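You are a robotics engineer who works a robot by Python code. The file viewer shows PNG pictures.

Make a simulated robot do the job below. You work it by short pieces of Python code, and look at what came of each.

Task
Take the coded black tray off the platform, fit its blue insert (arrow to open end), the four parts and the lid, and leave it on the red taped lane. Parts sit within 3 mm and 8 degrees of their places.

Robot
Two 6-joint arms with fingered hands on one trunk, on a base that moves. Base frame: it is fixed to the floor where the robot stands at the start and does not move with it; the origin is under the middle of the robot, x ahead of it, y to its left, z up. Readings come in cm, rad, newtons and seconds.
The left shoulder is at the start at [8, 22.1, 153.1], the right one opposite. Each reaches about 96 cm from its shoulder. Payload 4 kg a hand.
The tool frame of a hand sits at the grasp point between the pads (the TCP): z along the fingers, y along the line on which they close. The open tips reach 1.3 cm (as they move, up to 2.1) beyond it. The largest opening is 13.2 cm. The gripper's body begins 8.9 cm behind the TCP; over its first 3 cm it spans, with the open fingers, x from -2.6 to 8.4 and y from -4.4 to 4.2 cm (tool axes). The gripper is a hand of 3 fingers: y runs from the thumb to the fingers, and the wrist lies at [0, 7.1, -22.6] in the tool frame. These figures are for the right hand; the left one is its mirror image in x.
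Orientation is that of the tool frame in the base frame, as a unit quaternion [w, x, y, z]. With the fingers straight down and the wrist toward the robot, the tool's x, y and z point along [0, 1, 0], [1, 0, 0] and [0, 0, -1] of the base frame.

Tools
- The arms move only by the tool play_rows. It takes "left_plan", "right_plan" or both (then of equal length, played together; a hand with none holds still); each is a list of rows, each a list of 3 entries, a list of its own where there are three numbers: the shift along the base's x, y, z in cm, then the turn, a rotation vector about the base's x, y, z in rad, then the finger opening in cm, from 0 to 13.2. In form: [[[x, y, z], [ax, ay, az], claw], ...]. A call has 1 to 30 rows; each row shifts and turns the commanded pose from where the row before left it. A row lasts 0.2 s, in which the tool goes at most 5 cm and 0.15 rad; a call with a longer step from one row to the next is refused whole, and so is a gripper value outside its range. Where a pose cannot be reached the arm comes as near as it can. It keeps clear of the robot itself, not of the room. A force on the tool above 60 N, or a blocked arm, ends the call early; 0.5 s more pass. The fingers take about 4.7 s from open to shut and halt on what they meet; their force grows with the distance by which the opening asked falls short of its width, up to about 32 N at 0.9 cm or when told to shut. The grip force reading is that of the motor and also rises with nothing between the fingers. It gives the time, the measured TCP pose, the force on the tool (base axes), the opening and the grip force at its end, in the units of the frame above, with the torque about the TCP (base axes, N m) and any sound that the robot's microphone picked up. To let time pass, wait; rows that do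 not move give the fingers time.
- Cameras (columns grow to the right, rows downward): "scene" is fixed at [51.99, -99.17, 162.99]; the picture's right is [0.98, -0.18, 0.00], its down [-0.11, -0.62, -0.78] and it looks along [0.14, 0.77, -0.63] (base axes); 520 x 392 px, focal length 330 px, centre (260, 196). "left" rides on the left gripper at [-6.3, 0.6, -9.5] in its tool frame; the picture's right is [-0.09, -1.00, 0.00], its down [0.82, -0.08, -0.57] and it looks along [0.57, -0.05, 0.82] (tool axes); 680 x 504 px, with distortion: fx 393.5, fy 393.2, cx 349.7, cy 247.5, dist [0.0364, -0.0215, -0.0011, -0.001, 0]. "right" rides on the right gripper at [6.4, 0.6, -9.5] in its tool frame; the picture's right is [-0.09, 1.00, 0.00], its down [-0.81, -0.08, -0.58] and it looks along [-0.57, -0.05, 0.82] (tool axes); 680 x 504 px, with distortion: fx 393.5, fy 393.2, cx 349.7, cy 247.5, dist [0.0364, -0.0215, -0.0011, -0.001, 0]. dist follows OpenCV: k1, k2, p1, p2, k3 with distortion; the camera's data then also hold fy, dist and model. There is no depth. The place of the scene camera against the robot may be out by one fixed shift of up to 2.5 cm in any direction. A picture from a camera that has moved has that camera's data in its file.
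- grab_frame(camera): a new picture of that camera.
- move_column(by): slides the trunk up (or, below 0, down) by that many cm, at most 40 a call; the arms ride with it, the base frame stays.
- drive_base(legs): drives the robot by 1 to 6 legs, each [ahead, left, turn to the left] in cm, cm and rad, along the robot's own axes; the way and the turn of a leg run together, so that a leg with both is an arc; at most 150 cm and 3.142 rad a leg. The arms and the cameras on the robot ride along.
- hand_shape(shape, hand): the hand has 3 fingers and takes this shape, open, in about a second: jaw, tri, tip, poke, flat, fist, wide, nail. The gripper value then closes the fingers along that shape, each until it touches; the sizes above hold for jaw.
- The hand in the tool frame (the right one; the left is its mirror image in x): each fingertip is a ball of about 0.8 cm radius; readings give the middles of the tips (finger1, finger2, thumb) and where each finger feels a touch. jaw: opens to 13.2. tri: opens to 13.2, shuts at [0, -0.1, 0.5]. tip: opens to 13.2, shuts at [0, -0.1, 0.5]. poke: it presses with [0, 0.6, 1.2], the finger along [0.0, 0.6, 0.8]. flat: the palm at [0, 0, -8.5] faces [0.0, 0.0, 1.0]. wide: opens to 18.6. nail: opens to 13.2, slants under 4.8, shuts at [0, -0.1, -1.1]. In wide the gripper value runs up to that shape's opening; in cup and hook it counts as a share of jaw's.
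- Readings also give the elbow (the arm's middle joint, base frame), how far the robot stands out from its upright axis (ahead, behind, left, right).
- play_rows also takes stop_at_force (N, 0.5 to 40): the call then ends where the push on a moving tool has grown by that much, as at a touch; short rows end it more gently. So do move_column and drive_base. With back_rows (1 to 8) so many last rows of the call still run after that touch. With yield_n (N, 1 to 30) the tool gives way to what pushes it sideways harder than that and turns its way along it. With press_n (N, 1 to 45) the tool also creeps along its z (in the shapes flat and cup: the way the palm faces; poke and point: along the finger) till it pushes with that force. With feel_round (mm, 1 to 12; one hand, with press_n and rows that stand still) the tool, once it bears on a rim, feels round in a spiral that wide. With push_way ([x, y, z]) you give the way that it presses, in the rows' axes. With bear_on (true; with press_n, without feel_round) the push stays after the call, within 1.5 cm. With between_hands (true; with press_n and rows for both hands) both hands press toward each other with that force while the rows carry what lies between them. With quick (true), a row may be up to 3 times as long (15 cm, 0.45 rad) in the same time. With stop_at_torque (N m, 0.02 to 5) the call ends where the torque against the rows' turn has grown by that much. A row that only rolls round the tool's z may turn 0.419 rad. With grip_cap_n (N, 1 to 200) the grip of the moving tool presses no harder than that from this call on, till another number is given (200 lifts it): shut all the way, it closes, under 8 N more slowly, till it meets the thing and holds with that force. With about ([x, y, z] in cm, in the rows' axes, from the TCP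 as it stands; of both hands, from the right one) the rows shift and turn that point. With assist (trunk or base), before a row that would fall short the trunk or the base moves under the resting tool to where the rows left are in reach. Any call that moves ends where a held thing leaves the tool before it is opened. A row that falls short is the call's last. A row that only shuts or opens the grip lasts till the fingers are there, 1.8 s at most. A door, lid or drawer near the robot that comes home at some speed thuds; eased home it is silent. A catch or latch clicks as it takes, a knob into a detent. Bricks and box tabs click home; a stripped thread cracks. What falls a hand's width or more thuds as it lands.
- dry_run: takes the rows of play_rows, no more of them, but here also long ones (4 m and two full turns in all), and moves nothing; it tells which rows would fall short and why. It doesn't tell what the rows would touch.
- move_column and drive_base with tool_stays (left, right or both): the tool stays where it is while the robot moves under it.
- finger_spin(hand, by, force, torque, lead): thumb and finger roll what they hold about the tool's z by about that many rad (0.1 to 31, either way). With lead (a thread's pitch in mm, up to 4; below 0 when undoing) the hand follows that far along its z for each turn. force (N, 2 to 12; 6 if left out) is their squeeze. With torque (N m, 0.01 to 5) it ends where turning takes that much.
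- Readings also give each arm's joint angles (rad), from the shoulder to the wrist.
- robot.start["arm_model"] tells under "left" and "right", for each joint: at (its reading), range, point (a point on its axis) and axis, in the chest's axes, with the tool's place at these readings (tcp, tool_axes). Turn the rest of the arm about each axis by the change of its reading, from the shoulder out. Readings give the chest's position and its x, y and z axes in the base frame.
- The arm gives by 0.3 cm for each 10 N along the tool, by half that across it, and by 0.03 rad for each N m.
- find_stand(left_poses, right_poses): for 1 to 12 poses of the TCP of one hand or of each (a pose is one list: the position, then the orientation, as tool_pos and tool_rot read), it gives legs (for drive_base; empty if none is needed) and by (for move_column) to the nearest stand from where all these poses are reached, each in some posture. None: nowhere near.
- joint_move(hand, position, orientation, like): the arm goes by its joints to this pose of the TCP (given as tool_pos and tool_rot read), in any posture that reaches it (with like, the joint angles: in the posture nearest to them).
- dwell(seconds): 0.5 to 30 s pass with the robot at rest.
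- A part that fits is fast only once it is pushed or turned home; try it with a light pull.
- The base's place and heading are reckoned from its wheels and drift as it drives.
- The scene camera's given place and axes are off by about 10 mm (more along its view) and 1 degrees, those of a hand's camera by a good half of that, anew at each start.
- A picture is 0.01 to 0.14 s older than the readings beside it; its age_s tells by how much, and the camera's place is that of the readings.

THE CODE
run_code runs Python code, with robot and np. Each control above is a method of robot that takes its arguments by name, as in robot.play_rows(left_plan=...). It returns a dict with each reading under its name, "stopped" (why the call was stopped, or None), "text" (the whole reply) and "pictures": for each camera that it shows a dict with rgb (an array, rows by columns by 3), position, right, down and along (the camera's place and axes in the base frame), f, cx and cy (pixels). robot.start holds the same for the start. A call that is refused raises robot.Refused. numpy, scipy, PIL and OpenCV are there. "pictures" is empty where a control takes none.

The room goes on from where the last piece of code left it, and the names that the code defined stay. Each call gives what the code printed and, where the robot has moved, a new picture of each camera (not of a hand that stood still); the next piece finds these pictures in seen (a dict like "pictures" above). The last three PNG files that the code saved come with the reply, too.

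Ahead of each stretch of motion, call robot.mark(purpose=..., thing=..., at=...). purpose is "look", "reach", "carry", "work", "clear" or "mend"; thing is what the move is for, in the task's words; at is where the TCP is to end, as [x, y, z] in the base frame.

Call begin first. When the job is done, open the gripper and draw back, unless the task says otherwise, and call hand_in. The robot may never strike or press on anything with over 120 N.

Request:
begin()

```text
The code runs in /workdir/runs/start0.
time_s: 0.0
left_tool_pos: [72.9, 22.06, 99.97]
left_tool_rot: [0.174, 0.685, 0.685, 0.175]
left_force: [-0.9, 0.1, -0.1]
left_moment: [-0.04, 0.05, 0.0]
left_opening: 13.19
left_grasp_force: 0.1
left_shape: jaw
left_fingertips: [[-1.15, 7.47, 0.56], [1.27, 7.32, 0.51], [0.01, -7.5, 0.4]]
left_joint angles: [0.0, 0.644, 0.0, 0.981, 0.0, -1.82, 0.0]
left_elbow: [33.52, 22.17, 125.56]
right_tool_pos: [38.46, -67.64, 98.38]
right_tool_rot: [-0.001, 0.707, 0.707, -0.001]
right_force: [-0.1, -0.2, 0.1]
right_moment: [0.02, 0.04, 0.0]
right_opening: 13.18
right_grasp_force: 0.0
right_shape: jaw
right_fingertips: [[1.12, 7.42, 0.56], [-1.19, 7.39, 0.5], [0.0, -7.51, 0.47]]
right_joint angles: [0.883, 0.607, 0.0, 0.979, -0.578, -2.004, -1.018]
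right_elbow: [23.41, -41.15, 124.55]
trunk travel left (down, up): [-78.4, 5.6]
robot x, y, heading: [0.27, -0.03, -0.004]
stands out: [80.7, 29.0, 29.1, 73.1]
chest position: [0.55, -0.16, 153.11]
chest axes: [[1.0, 0.0, -0.003], [0.0, 1.0, 0.0012], [0.003, -0.0012, 1.0]]
at 0 s; pictures: scene, right, left
```

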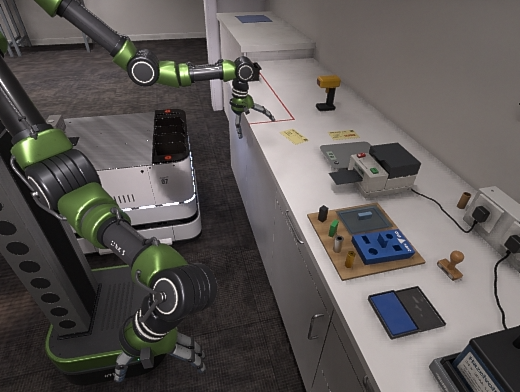

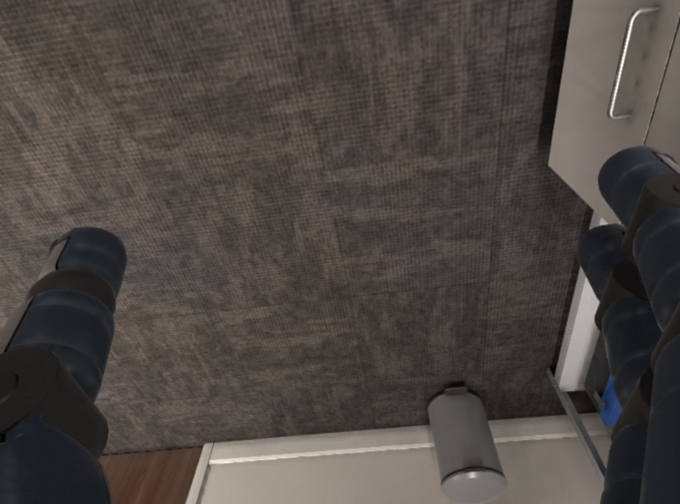

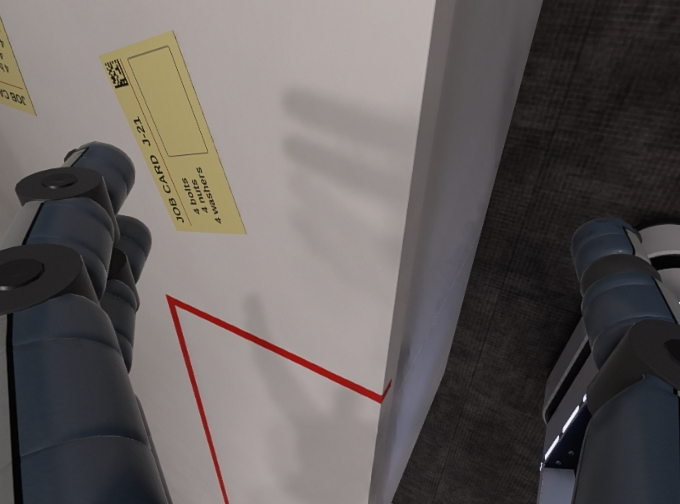

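```python
from PIL import Image
import cv2
S=robot.start
print(S.keys())
for k,v in S['pictures'].items():
    print(k,{a:(b if a!='rgb' else b.shape) for a,b in v.items()})
print(S['arm_model'])
sc=S['pictures']['scene']['rgb']
def crop(img,x0,y0,x1,y1,s,name):
    im=Image.fromarray(img[y0:y1,x0:x1]).resize((int((x1-x0)*s),int((y1-y0)*s)),Image.BICUBIC); im.save(name)
crop(sc,290,180,450,300,7,'a.png')
crop(sc,100,80,260,240,6,'b.png')
crop(sc,0,0,520,392,2.5,'c.png')
```

```text
dict_keys(['stopped', 'text', 'time_s', 'left_tool_pos', 'left_tool_rot', 'left_force', 'left_moment', 'left_opening', 'left_grasp_force', 'left_shape', 'left_fingertips', 'left_joint angles', 'left_elbow', 'right_tool_pos', 'right_tool_rot', 'right_force', 'right_moment', 'right_opening', 'right_grasp_force', 'right_shape', 'right_fingertips', 'right_joint angles', 'right_elbow', 'trunk travel left (down, up)', 'robot x, y, heading', 'stands out', 'chest position', 'chest axes', 'pictures', 'arm_model'])
scene {'position': array([ 51.99, -99.17, 162.99]), 'right': array([ 0.9846, -0.1751,  0.    ]), 'down': array([-0.1096, -0.6162, -0.78  ]), 'along': array([ 0.1366,  0.7679, -0.6258]), 'f': 329.9, 'cx': 260.0, 'cy': 196.0, 'age_s': 0.103, 'rgb': (392, 520, 3)}
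right {'position': array([ 39.14, -61.23, 107.88]), 'right': array([ 0.9956, -0.0938, -0.0012]), 'down': array([-0.0761, -0.8151,  0.5743]), 'along': array([-0.0548, -0.5717, -0.8186]), 'f': 393.5, 'cx': 349.7, 'cy': 247.5, 'fy': 393.2, 'dist': array([ 0.0364, -0.0215, -0.0011, -0.001 ,  0.    ]), 'model': 'radial', 'age_s': 0.126, 'rgb': (504, 680, 3)}
left {'position': array([ 68.72,  15.54, 108.57]), 'right': array([-0.875 , -0.0919, -0.4755]), 'down': array([-0.3409,  0.814 ,  0.4702]), 'along': array([ 0.3439,  0.5736, -0.7436]), 'f': 393.5, 'cx': 349.7, 'cy': 247.5, 'fy': 393.2, 'dist': array([ 0.0364, -0.0215, -0.0011, -0.001 ,  0.    ]), 'model': 'radial', 'age_s': 0.125, 'rgb': (504, 680, 3)}
{'left': {'at': [0.00035, 0.6435, 0.0, 0.98088, 0.0, -1.82073, -0.00035], 'range': [[-1.8675, 1.8675], [-1.15192, 2.16421], [0.0, 0.0], [0.03491, 2.56563], [-2.86234, 2.86234], [-2.00713, 2.00713], [-3.00197, 3.00197]], 'point': [[7.51, 22.28, 10.37], [7.54, 22.27, 0.01], [14.32, 22.26, -8.97], [33.16, 22.25, -27.63], [44.3, 22.25, -30.8], [67.52, 22.26, -29.49], [66.18, 22.25, -36.36]], 'axis': [[-0.003, 0.0012, 1.0], [0.0004, -1.0, 0.0012], [0.0, 0.0, 0.0], [0.0004, -1.0, 0.0012], [-0.9984, -0.0005, -0.0566], [0.0004, -1.0, 0.0013], [0.1921, 0.0013, 0.9814]], 'slides': [False, False, False, False, False, False, False], 'tcp': [72.25, 22.23, -52.65], 'tool_axes': [[0.0, 1.0, -0.0013], [0.8752, 0.0006, 0.4837], [0.4837, -0.0012, -0.8752]]}, 'right': {'at': [0.88331, 0.6065, 0.0, 0.97983, -0.57718, -2.00329, -1.01753], 'range': [[-1.8675, 1.8675], [-1.15192, 2.16421], [0.0, 0.0], [0.03491, 2.56563], [-2.86234, 2.86234], [-2.00713, 2.00713], [-3.00197, 3.00197]], 'point': [[7.51, -21.88, 10.42], [7.54, -21.9, 0.06], [11.64, -26.86, -9.16], [23.17, -40.86, -28.51], [30.16, -49.37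, -32.11], [44.92, -67.34, -31.68], [40.45, -67.34, -37.06]], 'axis': [[0.003, -0.0012, -1.0], [-0.7728, -0.6347, -0.0015], [0.0, 0.0, 0.0], [-0.7728, -0.6347, -0.0015], [0.6345, -0.7727, 0.0185], [-0.6546, -0.5246, 0.5443], [-0.639, -0.0007, -0.7692]], 'slides': [False, False, False, False, False, False, False], 'tcp': [37.96, -67.36, -54.27], 'tool_axes': [[0.0004, 1.0, -0.0013], [1.0, -0.0004, 0.0049], [0.0049, -0.0013, -1.0]]}}
at 0 s; pictures: a.png, b.png, c.png
```

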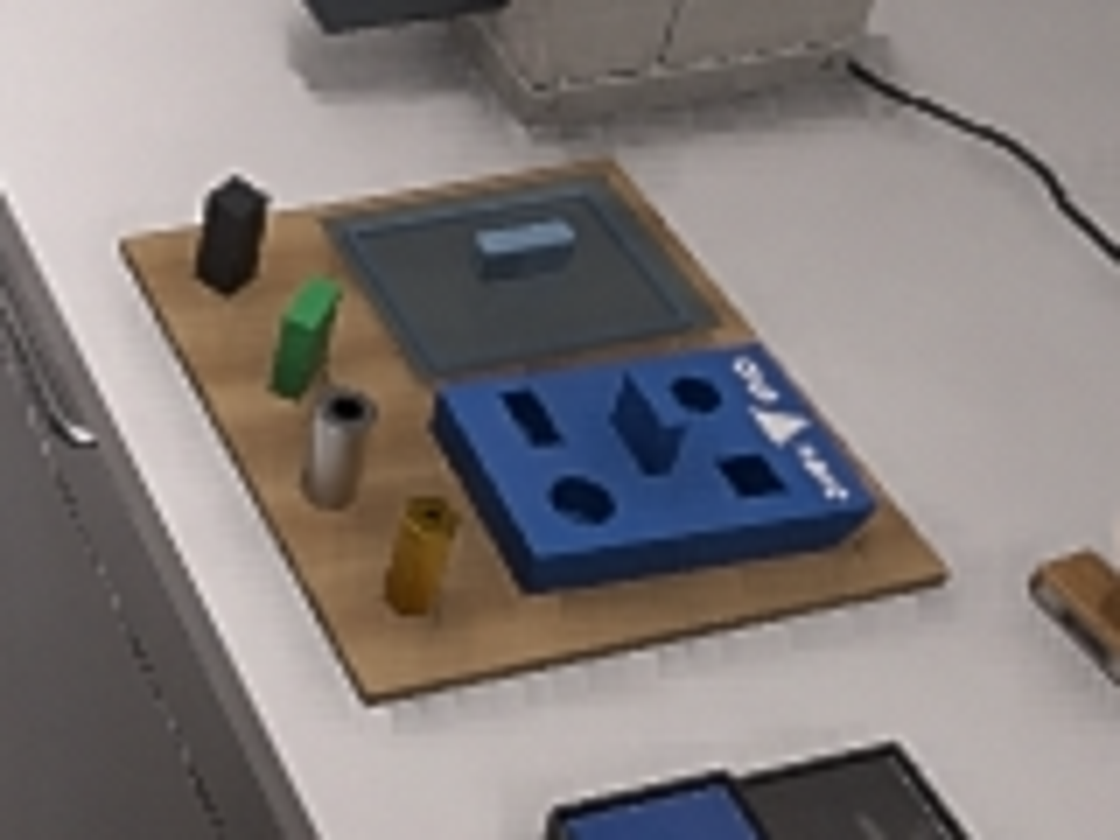

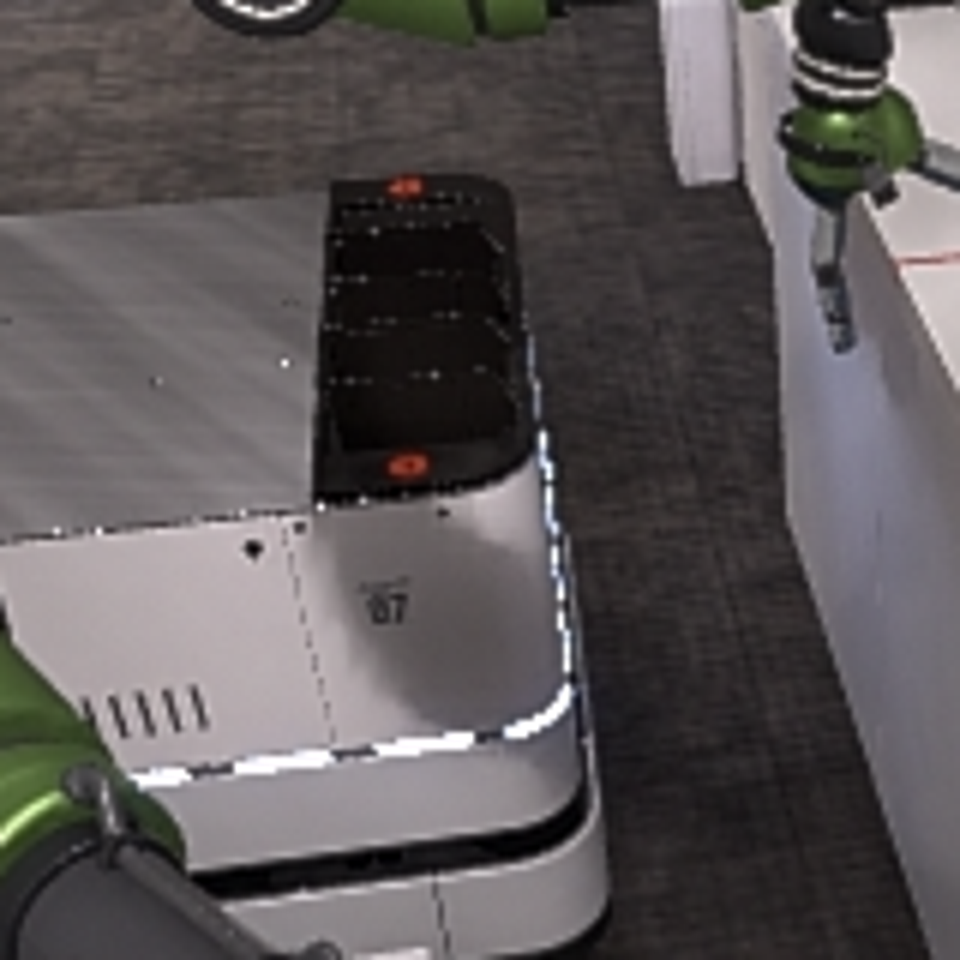

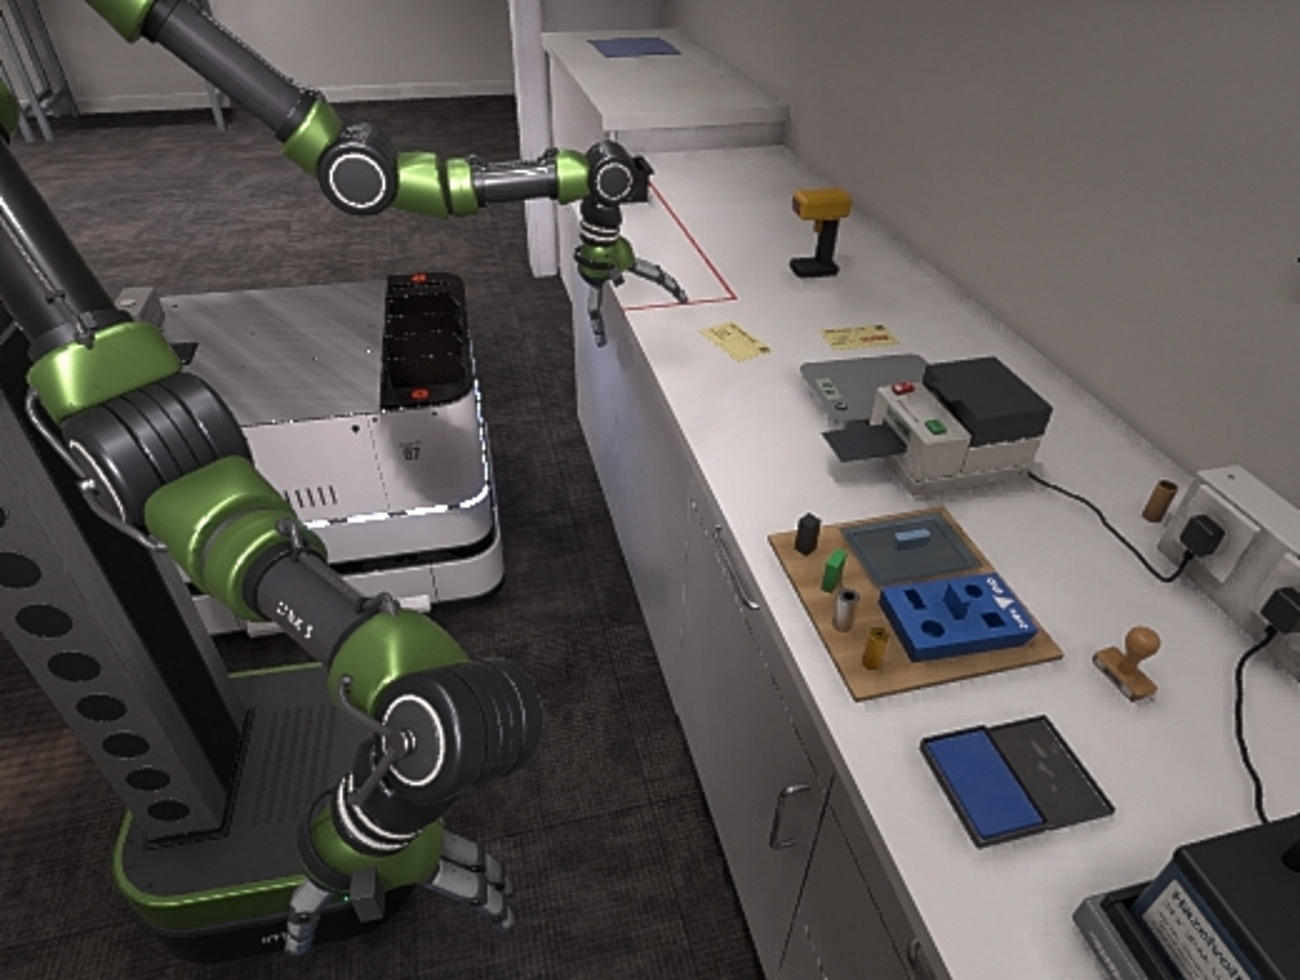

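```python
fr=[robot.grab_frame(camera='scene')['pictures']['scene']['rgb'].astype(float) for i in range(6)]
scm=np.mean(fr,0).round().astype(np.uint8)
def gam(img,g=0.6): return (255*(img/255.)**g).astype(np.uint8)
crop(gam(scm),20,90,120,170,10,'a.png')
crop(gam(scm,0.8),200,0,340,140,7,'b.png')
crop(gam(scm,0.4),130,95,210,175,10,'c.png')
```

```text
at 0 s; pictures: a.png, b.png, c.png
```

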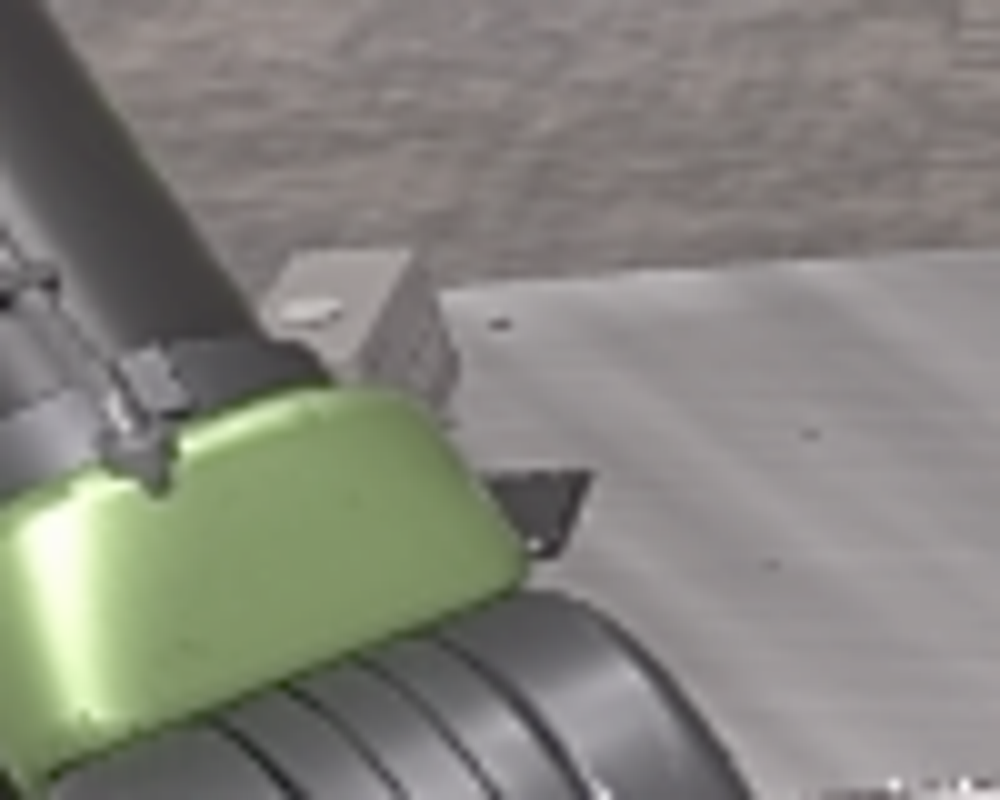

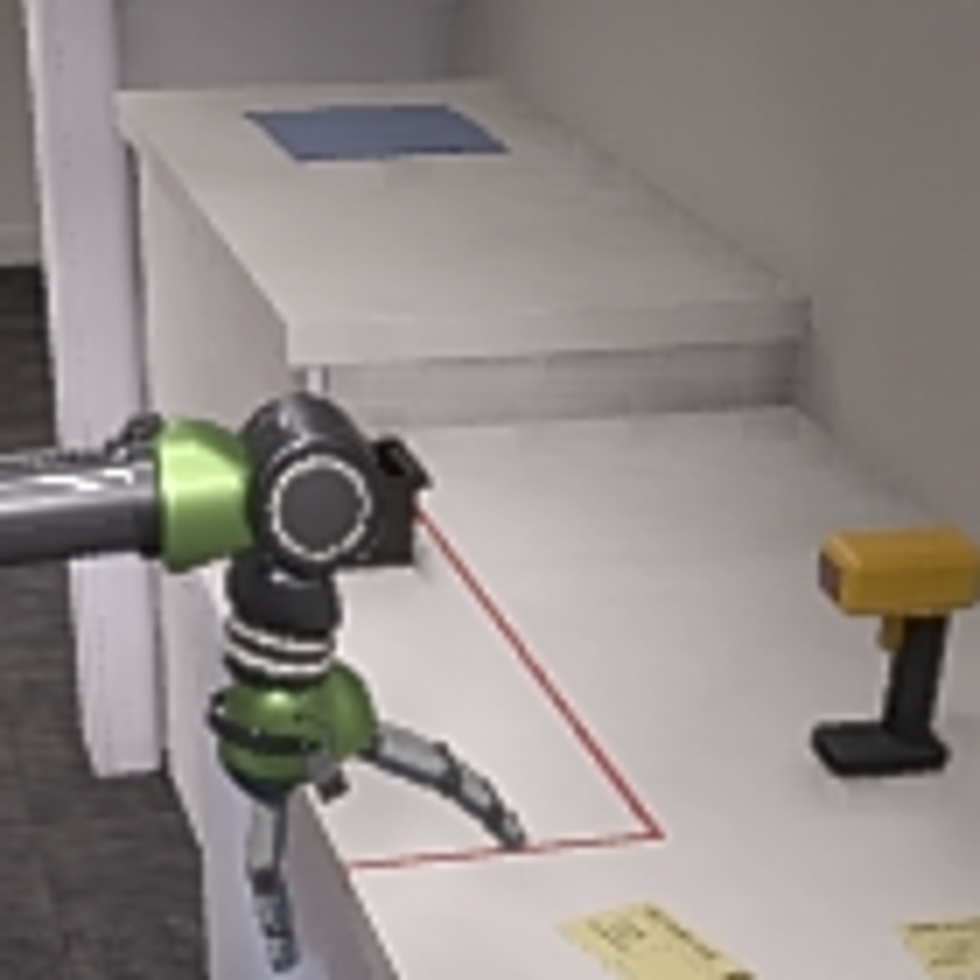

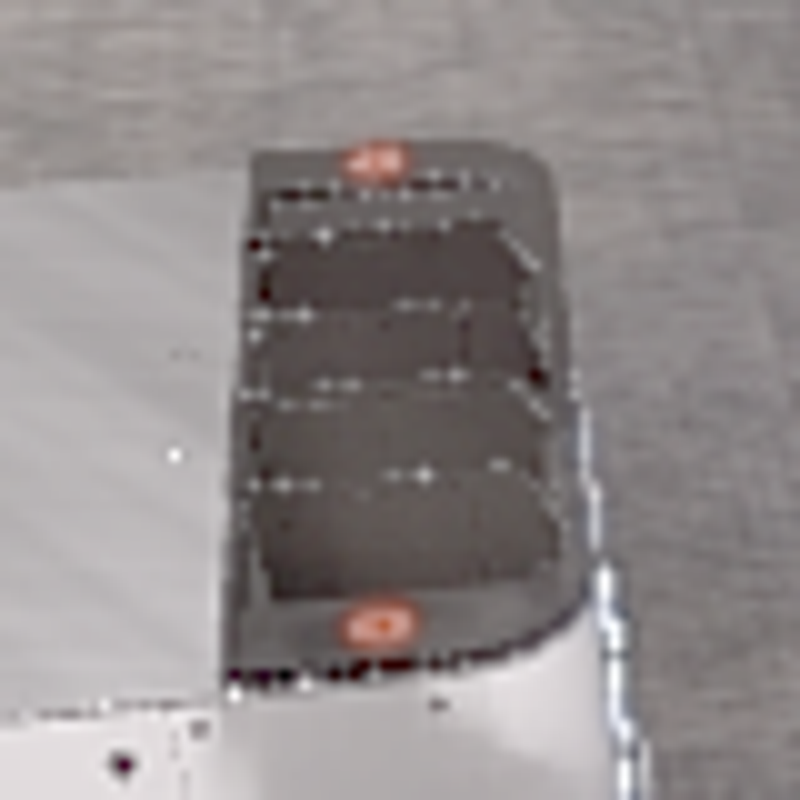

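```python
from scipy.spatial.transform import Rotation as Rot
from scipy.optimize import least_squares
np.set_printoptions(precision=2,suppress=True,linewidth=160)
def KD(c):
    K=np.array([[c['f'],0,c['cx']],[0,c.get('fy',c['f']),c['cy']],[0,0,1.]])
    return K,np.array(c.get('dist',np.zeros(5)),float)
def Rc(c): return np.array([c['right'],c['down'],c['along']]).T
def ray(c,u,v):
    K,D=KD(c)
    p=cv2.undistortPoints(np.array([[[u,v]]],float),K,D)[0,0]
    d=Rc(c)@np.array([p[0],p[1],1]); return np.array(c['position'],float),d/np.linalg.norm(d)
def onz(c,u,v,z):
    o,d=ray(c,u,v); return o+d*(z-o[2])/d[2]
def proj(c,P):
    K,D=KD(c); P=np.atleast_2d(np.array(P,float))
    q=(P-c['position'])@Rc(c)
    return cv2.projectPoints(q,np.zeros(3),np.zeros(3),K,D)[0][:,0]
def tri(*obs):
    A=np.zeros((3,3));b=np.zeros(3);rs=[]
    for c,u,v in obs:
        o,d=ray(c,u,v);M=np.eye(3)-np.outer(d,d);A+=M;b+=M@o;rs.append((o,M))
    p=np.linalg.solve(A,b)
    return p,[round(float(np.linalg.norm(M@(p-o))),2) for o,M in rs]
C0=S['pictures']['scene'];L0=S['pictures']['left'];R0=S['pictures']['right']
print('red corner',tri((C0,294.5,119.3),(L0,167,296)))
print('red edge',tri((C0,249.8,123.8),(L0,383,400)))
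for z in (85,):
  for n,(u,v) in dict(b1=(307,214.5),b2=(377.5,202.7),b3=(425,262),b4=(342.5,280),edge1=(250,124),edge2=(380,392),bin=(259,81),wall=(314,58),far=(247,61)).items(): print(n,onz(C0,u,v,z))
for z in (55,60,65,70,75):
    print(z,[onz(C0,u,v,z)[:2] for u,v in ((152.5,163),(189,156),(155,110),(185,110),(157,155),(186,151),(79,137))])
print('floor',[onz(C0,u,v,0)[:2] for u,v in ((200,235),(100,255),(232,166),(293,370))])
```

```text
red corner (array([93.49, 40.79, 92.73]), [0.54, 0.54])
red edge (array([71.09, 32.26, 97.13]), [0.26, 0.26])
b1 [ 83.53 -16.65  85.  ]
b2 [110.95 -14.93  85.  ]
b3 [112.55 -43.6   85.  ]
b4 [ 85.57 -45.51  85.  ]
edge1 [74.36 56.22 85.  ]
edge2 [ 82.75 -74.96  85.  ]
bin [ 89.85 117.51  85.  ]
wall [141.46 160.43  85.  ]
far [ 88.27 162.05  85.  ]
55 [array([17.83, 75.62]), array([39.38, 79.78]), array([ 14.11, 152.43]), array([ 36.99, 148.36]), array([19.89, 84.43]), array([37.58, 86.13]), array([-33.28, 117.16])]
60 [array([19.41, 67.52]), array([39.97, 71.5 ]), array([ 15.86, 140.78]), array([ 37.69, 136.9 ]), array([21.38, 75.93]), array([38.25, 77.55]), array([-29.33, 107.14])]
65 [array([20.99, 59.43]), array([40.55, 63.21]), array([ 17.61, 129.13]), array([ 38.38, 125.43]), array([22.87, 67.43]), array([38.91, 68.97]), array([-25.39,  97.13])]
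70 [array([22.58, 51.34]), array([41.13, 54.92]), array([ 19.37, 117.48]), array([ 39.08, 113.97]), array([24.35, 58.93]), array([39.58, 60.39]), array([-21.44,  87.11])]
75 [array([24.16, 43.25]), array([41.72, 46.64]), array([ 21.12, 105.83]), array([ 39.77, 102.51]), array([25.84, 50.43]), array([40.25, 51.81]), array([-17.49,  77.09])]
floor [array([39.41, 65.84]), array([-24.79,  58.99]), array([ 70.5 , 147.22]), array([ 79.85, -32.32])]
at 0 s; pictures: none, as the robot has not moved
```

```python
for a,b in (((308.4,140.4),(99,55)),((296,144.4),(173,30)),((280,132),(246,234)),((292.8,128.4),(176,231))):
    print(tri((C0,a[0]-.5,a[1]-.5),(L0,*b)))
for z in (90,92):
  for n,(u,v) in dict(b1=(307,214.5),b2=(377.5,202.7),b3=(425,262),b4=(342.5,280),edge1=(250,124),edge2=(380,392),red=(294.5,119.3),bin=(259,81),wall=(314,58),far=(247,61)).items(): print(n,onz(C0,u,v,z))
  print('L', [onz(L0,u,v,z) for u,v in ((167,296),(383,400),(435,0),(370,500))])
crop(gam(L0['rgb'],0.7),480,180,680,504,4,'a.png')
crop(gam(scm,0.7),30,100,220,290,6,'b.png')
```

```text
(array([94.34, 21.41, 92.54]), [0.25, 0.25])
(array([88.14, 19.22, 92.33]), [0.39, 0.39])
(array([83.56, 29.88, 93.05]), [0.41, 0.41])
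(array([90.18, 32.35, 92.96]), [0.39, 0.39])
b1 [ 81.5  -21.94  90.  ]
b2 [107.17 -20.34  90.  ]
b3 [108.67 -47.17  90.  ]
b4 [ 83.41 -48.95  90.  ]
edge1 [72.93 46.26 90.  ]
edge2 [ 80.78 -76.51  90.  ]
red [95.52 47.46 90.  ]
bin [ 87.43 103.62  90.  ]
wall [135.72 143.79  90.  ]
far [ 85.95 145.3   90.  ]
L [array([96.76, 44.  , 90.  ]), array([72.99, 42.69, 90.  ]), array([74.73, 16.33, 90.  ]), array([71.96, 58.59, 90.  ])]
b1 [ 80.69 -24.06  92.  ]
b2 [105.66 -22.5   92.  ]
b3 [107.12 -48.59  92.  ]
b4 [ 82.55 -50.33  92.  ]
edge1 [72.35 42.27 92.  ]
edge2 [ 79.99 -77.13  92.  ]
red [94.32 43.44 92.  ]
bin [86.46 98.06 92.  ]
wall [133.43 137.13  92.  ]
far [ 85.02 138.6   92.  ]
L [array([93.74, 40.94, 92.  ]), array([72.53, 39.77, 92.  ]), array([74.08, 16.24, 92.  ]), array([71.61, 53.95, 92.  ])]
at 0 s; pictures: a.png, b.png
```

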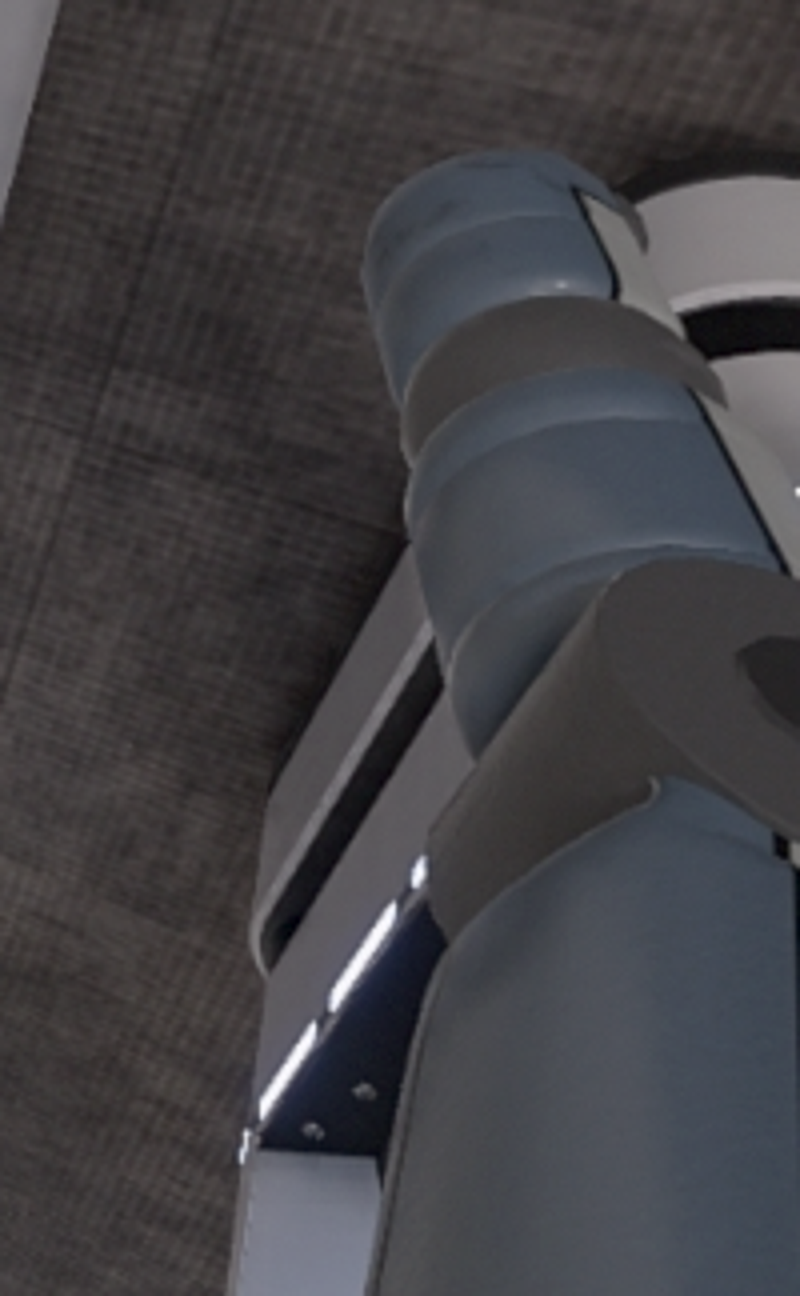

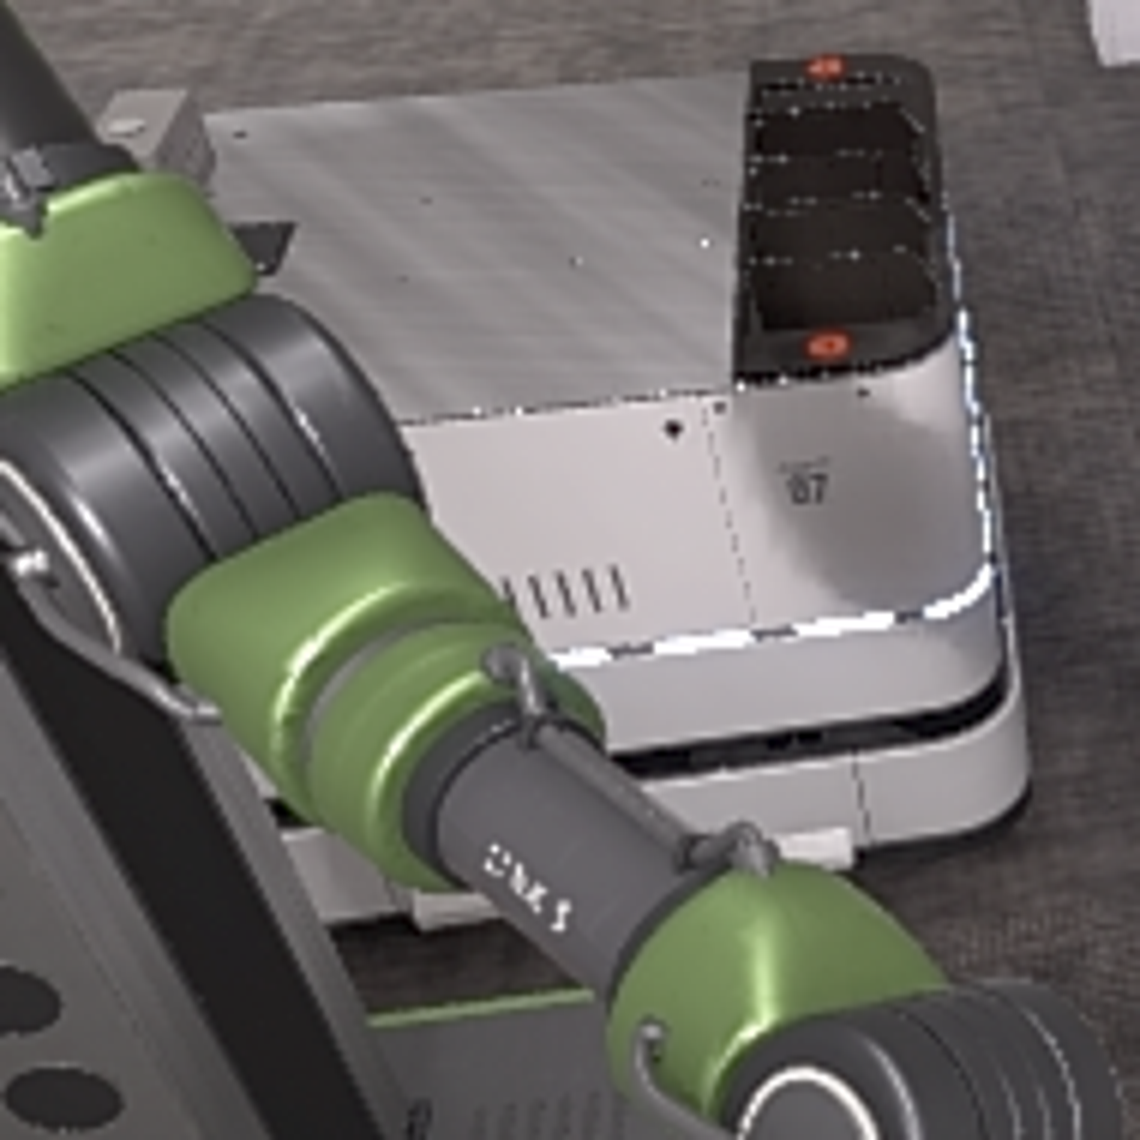

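```python
AM=S['arm_model']
def fk(side,q,pts=False):
    m=AM[side];R=np.eye(3);t=np.zeros(3);P=[]
    for i in range(7):
        a=np.array(m['axis'][i]);p=np.array(m['point'][i])
        P.append(R@p+t)
        if i==2: continue
        Ri=Rot.from_rotvec(a/np.linalg.norm(a)*(q[i]-m['at'][i])).as_matrix()
        t=R@(p-Ri@p)+t;R=R@Ri
    T=R@np.array(m['tcp'])+t;RT=R@np.array(m['tool_axes']).T
    return (T,RT,P) if pts else (T,RT)
def Ryaw(deg):
    a=np.radians(deg);y=np.array([np.cos(a),np.sin(a),0]);z=np.array([0,0,-1.]);return np.array([np.cross(y,z),y,z]).T
def q2R(q): return Rot.from_quat([q[1],q[2],q[3],q[0]]).as_matrix()
def R2q(R): x=Rot.from_matrix(R).as_quat(); return [x[3],x[0],x[1],x[2]]
IDX=[0,1,3,4,5,6]
def ik(side,p,R,chest,q0=None):
    m=AM[side];rg=np.array(m['range'])[IDX]
    pl=np.array(p,float)-chest
    def f(x):
        q=np.zeros(7);q[IDX]=x;T,RT=fk(side,q)
        return np.r_[T-pl,20*Rot.from_matrix(RT@R.T).as_rotvec()]
    best=None
    seeds=[np.array(q0)[IDX]] if q0 is not None else [np.array([0,.7,1.0,s*0.6,-1.5,s*1.5]) for s in (1,-1)]
    for x0 in seeds:
        r=least_squares(f,np.clip(x0,rg[:,0]+1e-3,rg[:,1]-1e-3),bounds=(rg[:,0],rg[:,1]),max_nfev=40)
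        e=np.linalg.norm(r.fun)
        if best is None or e<best[1]-1e-3: best=(r.x,e)
    q=np.zeros(7);q[IDX]=best[0]
    return q,best[1]
import time
t=time.time()
for cz in (153,143,133):
  print('chest z',cz)
  for d in (35,45,52,58,65):
    print(d,' '.join('%d:%s'%(yw,'ok' if ik('right',[7.5+d,-22,97],Ryaw(yw),np.array([0,0,cz]),[0,.7,0,1,-.6,-1.5,-1.5])[1]<0.1 else '--') for yw in range(0,181,15)))
print(time.time()-t)
print('base front',onz(C0,160,362,10),onz(C0,135,266,22))
for n,(u,v,z) in dict(m1=(329,174,96.5),m2=(336,184.5,96.5),m3=(365,198,92.5),m4=(413,189,92.5),s1=(320,147,94),s2=(333,167,94),blk=(322.5,220.5,93),grn=(331.5,235,93),stl=(337,250.5,93),brs=(348.7,266,93),ins=(383,244,95.5),lid=(364,219,93.5)).items(): print(n,onz(C0,u,v,z))
```

```text
chest z 153
35 0:-- 15:-- 30:-- 45:-- 60:-- 75:-- 90:ok 105:ok 120:ok 135:ok 150:ok 165:ok 180:--
45 0:-- 15:-- 30:-- 45:-- 60:-- 75:ok 90:ok 105:ok 120:ok 135:ok 150:ok 165:ok 180:--
52 0:-- 15:-- 30:-- 45:-- 60:ok 75:ok 90:ok 105:ok 120:ok 135:ok 150:ok 165:ok 180:--
58 0:-- 15:-- 30:-- 45:ok 60:ok 75:ok 90:ok 105:ok 120:ok 135:ok 150:ok 165:ok 180:--
65 0:-- 15:-- 30:-- 45:-- 60:-- 75:-- 90:-- 105:ok 120:ok 135:ok 150:ok 165:ok 180:--
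chest z 143
35 0:-- 15:-- 30:-- 45:-- 60:-- 75:-- 90:-- 105:ok 120:ok 135:ok 150:ok 165:ok 180:--
45 0:-- 15:-- 30:-- 45:-- 60:-- 75:-- 90:-- 105:ok 120:ok 135:ok 150:ok 165:ok 180:--
52 0:-- 15:-- 30:-- 45:-- 60:-- 75:-- 90:ok 105:ok 120:ok 135:ok 150:ok 165:ok 180:--
58 0:-- 15:-- 30:-- 45:-- 60:-- 75:ok 90:ok 105:ok 120:ok 135:ok 150:ok 165:ok 180:--
65 0:-- 15:-- 30:-- 45:-- 60:-- 75:ok 90:ok 105:ok 120:ok 135:ok 150:ok 165:ok 180:--
chest z 133
35 0:-- 15:-- 30:-- 45:-- 60:-- 75:-- 90:-- 105:-- 120:-- 135:ok 150:ok 165:ok 180:--
45 0:-- 15:-- 30:-- 45:-- 60:-- 75:-- 90:-- 105:-- 120:ok 135:ok 150:ok 165:ok 180:--
52 0:-- 15:-- 30:-- 45:-- 60:-- 75:-- 90:-- 105:ok 120:ok 135:ok 150:ok 165:ok 180:--
58 0:-- 15:-- 30:-- 45:-- 60:-- 75:-- 90:-- 105:ok 120:ok 135:ok 150:ok 165:ok 180:--
65 0:-- 15:-- 30:-- 45:-- 60:-- 75:ok 90:ok 105:ok 120:ok 135:ok 150:ok 165:ok 180:--
4.165406942367554
base front [ 19.39 -22.41  10.  ] [ 5.71 26.17 22.  ]
m1 [92.53 -9.67 96.5 ]
m2 [ 92.78 -15.97  96.5 ]
m3 [102.22 -19.97  92.5 ]
m4 [120.9  -18.21  92.5 ]
s1 [96.9  12.79 94.  ]
s2 [97.07 -2.19 94.  ]
blk [ 84.23 -28.64  93.  ]
grn [ 84.84 -35.12  93.  ]
stl [ 84.29 -41.18  93.  ]
brs [ 85.43 -46.98  93.  ]
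ins [ 96.52 -43.21  95.5 ]
lid [ 96.88 -30.75  93.5 ]
at 0 s; pictures: none, as the robot has not moved
```

```python
from scipy.spatial.transform import Slerp, RotationSpline
from scipy.interpolate import PchipInterpolator
ST=dict(S)
def upd(r):
    ST.update({k:v for k,v in r.items() if k!='pictures'}); return r
def pose(side): return np.array(ST[side+'_tool_pos'],float),q2R(ST[side+'_tool_rot'])
GR={'left':13.2,'right':13.2}
def mkrows(side,wps,op=None,v=4.0,w=0.13,n=None,start=None,ease=True):
    p0,R0_=start if start is not None else pose(side)
    P=[p0]+[np.array(a,float) for a,b in wps];Rs=[R0_]
    for a,b in wps: Rs.append(Rs[-1] if b is None else b)
    T=[0]
    for i in range(1,len(P)):
        T.append(T[-1]+max(np.linalg.norm(P[i]-P[i-1])/v,Rot.from_matrix(Rs[i]@Rs[i-1].T).magnitude()/w,1e-3))
    fp=PchipInterpolator(T,np.array(P));fr=Slerp(T,Rot.from_matrix(np.array(Rs)))
    N=n or max(1,int(np.ceil(T[-1]+(1 if ease else 0))))
    while True:
        wt=np.ones(N)
        if ease and N>=3: wt[0]=wt[-1]=0.5
        ts=np.clip(np.r_[0,np.cumsum(wt)]/wt.sum()*T[-1],0,T[-1])
        pp=fp(ts);rr=fr(ts)
        dp=np.diff(pp,axis=0);dr=(rr[1:]*rr[:-1].inv()).as_rotvec()
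        if np.linalg.norm(dp,axis=1).max()<4.95 and np.linalg.norm(dr,axis=1).max()<0.149: break
        N+=1
    o=GR[side] if op is None else op
    return [[dp[i].tolist(),dr[i].tolist(),float(o)] for i in range(N)]
def show(r,side):
    print('stopped:',r.get('stopped'),'t',r.get('time_s'))
    for k in ('tool_pos','tool_rot','force','moment','opening','grasp_force','fingertips','joint angles'): print(' ',k,r.get(side+'_'+k))
    for k in r:
        if k not in S: print('  *',k,r[k])
    R=q2R(r[side+'_tool_rot']);print('  yaw %.2f'%np.degrees(np.arctan2(R[1,1],R[0,1])),'z',R[:,2].round(3).tolist(),'chest',r.get('chest position'))
def play(side,rows,**kw):
    r=upd(robot.play_rows(**{side+'_plan':rows},**kw));GR[side]=rows[-1][2];show(r,side);return r
def dry(side,rows): print(robot.dry_run(**{side+'_plan':rows})['text'])
def tilt(R,ax,deg): return Rot.from_rotvec(np.radians(deg)*np.array(ax,float)/np.linalg.norm(ax)).as_matrix()@R
CAMT={}
for s in ('left','right'):
    p,R=pose(s);c=S['pictures'][s];CAMT[s]=(R.T@(c['position']-p),R.T@Rc(c));print(CAMT[s])
def camat(side,p,R):
    c=dict(S['pictures'][side]);c.pop('rgb');t,Q=CAMT[side];M=R@Q
    c.update(position=np.array(p)+R@t,right=M[:,0],down=M[:,1],along=M[:,2]);return c
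ch=np.array(ST['chest position'])
for p,yw,tl in (([46,58,96],90,10),([48,60,96],90,15),([45,62,95],90,15),([45,62,95],100,10)):
    R=tilt(Ryaw(yw),[1,-1,0],tl);q,e=ik('left',p,R,ch)
    print(p,yw,tl,q,round(e,2),proj(camat('left',p,R),[[39,73,67],[39,95,67],[22,73,72],[22,95,72]]).round().tolist())
for cz in (153,145,138,130):
    print(cz,[(d,round(ik('left',[7.5+d,22,70],Ryaw(15),np.array([0,0,cz]))[1],1)) for d in (25,30,35,40,45,50,55)])
```

```text
(array([-6.51,  0.45, -9.56]), array([[-0.09,  0.81,  0.57],
       [-1.  , -0.07, -0.05],
       [-0.  , -0.57,  0.82]]))
(array([ 6.41,  0.65, -9.5 ]), array([[-0.09, -0.82, -0.57],
       [ 1.  , -0.08, -0.05],
       [-0.  , -0.57,  0.82]]))
[46, 58, 96] 90 10 [ 0.85  0.42  0.    1.21  0.49 -1.98  0.79] 0.0 [[229.0, 158.0], [25.0, 130.0], [219.0, 317.0], [31.0, 289.0]]
[48, 60, 96] 90 15 [ 0.85  0.45  0.    1.17  0.48 -1.89  0.74] 0.0 [[266.0, 197.0], [79.0, 166.0], [247.0, 350.0], [71.0, 316.0]]
[45, 62, 95] 90 15 [ 0.92  0.44  0.    1.16  0.45 -1.9   0.67] 0.0 [[282.0, 174.0], [83.0, 143.0], [261.0, 337.0], [75.0, 302.0]]
[45, 62, 95] 100 10 [ 0.93  0.48  0.    1.09  0.53 -1.88  0.85] 0.0 [[248.0, 140.0], [19.0, 71.0], [208.0, 306.0], [-4.0, 248.0]]
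153 [(25, np.float64(0.0)), (30, np.float64(0.0)), (35, np.float64(1.0)), (40, np.float64(3.2)), (45, np.float64(5.5)), (50, np.float64(8.0)), (55, np.float64(10.6))]
145 [(25, np.float64(0.0)), (30, np.float64(0.0)), (35, np.float64(0.0)), (40, np.float64(0.0)), (45, np.float64(1.1)), (50, np.float64(3.6)), (55, np.float64(6.3))]
138 [(25, np.float64(2.4)), (30, np.float64(2.5)), (35, np.float64(2.1)), (40, np.float64(1.0)), (45, np.float64(0.0)), (50, np.float64(0.4)), (55, np.float64(3.1))]
130 [(25, np.float64(6.1)), (30, np.float64(6.6)), (35, np.float64(6.7)), (40, np.float64(6.4)), (45, np.float64(5.4)), (50, np.float64(2.1)), (55, np.float64(0.1))]
at 0 s; pictures: none, as the robot has not moved
```

```python
tgt=[46,63,96];R=tilt(Ryaw(86),[1,-1,0],15)
rows=mkrows('left',[([62,44,99],tilt(Ryaw(43),[.4,-1,0],22)),(tgt,R)])
dry('left',rows)
robot.mark(purpose='reach',thing='coded black tray',at=tgt)
r=play('left',rows)
```

```text
every row is in reach
left fingertips at the last pose, as now bent (base frame): [[47.5, 70.3, 97.4], [45.1, 70.5, 96.9], [45.5, 55.7, 94.3]]
stopped: None t 4.2
  tool_pos [46.0, 62.99, 96.21]
  tool_rot [0.091, 0.035, 0.991, 0.095]
  force [0.3, -0.1, 0.4]
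  moment [0.0, -0.04, 0.03]
  opening 13.19
  grasp_force 0.0
  fingertips [[-1.15, 7.47, 0.56], [1.27, 7.32, 0.51], [0.01, -7.5, 0.4]]
  joint angles [0.911, 0.49, 0.0, 1.122, 0.429, -1.932, 0.614]
  * left joints allow a turn about the tool's z of [0.349, -2.269]
  yaw 86.96 z [0.187, 0.182, -0.965] chest [0.34, -0.05, 153.08]
at 4 s; pictures: scene, left
```

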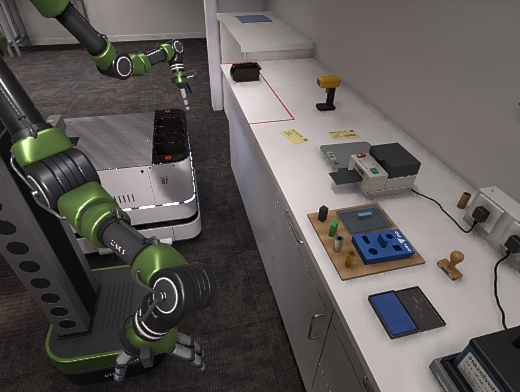

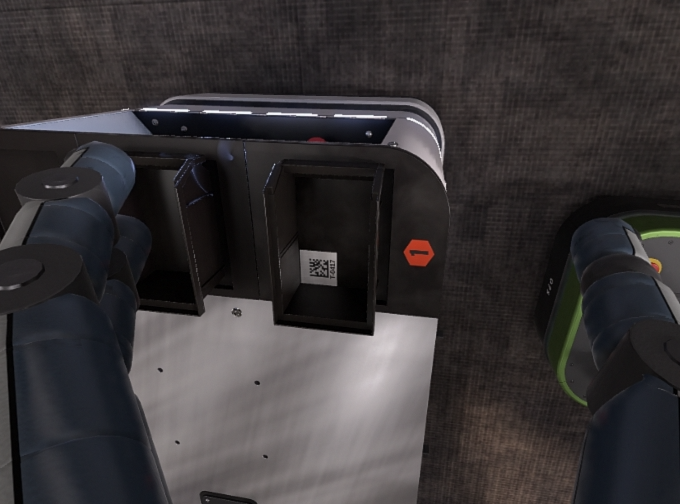

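```python
def snap(cam,n=5):
    cs=[robot.grab_frame(camera=cam)['pictures'][cam] for i in range(n)]
    c=dict(cs[-1]);c['rgb']=np.mean([x['rgb'].astype(float) for x in cs],0).round().astype(np.uint8)
    if cam!='scene': c['tool']=pose(cam);c['tips']=ST[cam+'_fingertips']
    return c
from PIL import ImageDraw
def zoom(c,x0,y0,x1,y1,s,name,g=1.0,pts=None,lines=None,grid=20):
    img=gam(c['rgb'],g) if g!=1 else c['rgb']
    im=Image.fromarray(img[y0:y1,x0:x1]).resize((int((x1-x0)*s),int((y1-y0)*s)),Image.BICUBIC)
    d=ImageDraw.Draw(im);f=lambda u,v:((u-x0+.5)*s,(v-y0+.5)*s)
    for u in range(-(-x0//grid)*grid,x1,grid): X=f(u,0)[0];d.line([X,0,X,8],fill='yellow');d.text((X+2,8),str(u),fill='yellow')
    for v in range(-(-y0//grid)*grid,y1,grid): Y=f(0,v)[1];d.line([0,Y,8,Y],fill='yellow');d.text((10,Y-5),str(v),fill='yellow')
    if pts is not None:
        for u,v in pts: X,Y=f(u,v);d.ellipse([X-2,Y-2,X+2,Y+2],fill='red')
    if lines is not None:
        for L in lines: d.line([f(u,v) for u,v in L],fill=(0,255,0),width=1)
    im.save(name)
L1=snap('left');C1=snap('scene')
zoom(L1,240,130,450,350,5,'a.png',0.5)
zoom(L1,90,120,270,330,5,'b.png',0.5)
zoom(C1,215,50,300,130,11,'c.png',0.6)
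```

```text
at 4 s; pictures: a.png, b.png, c.png
```

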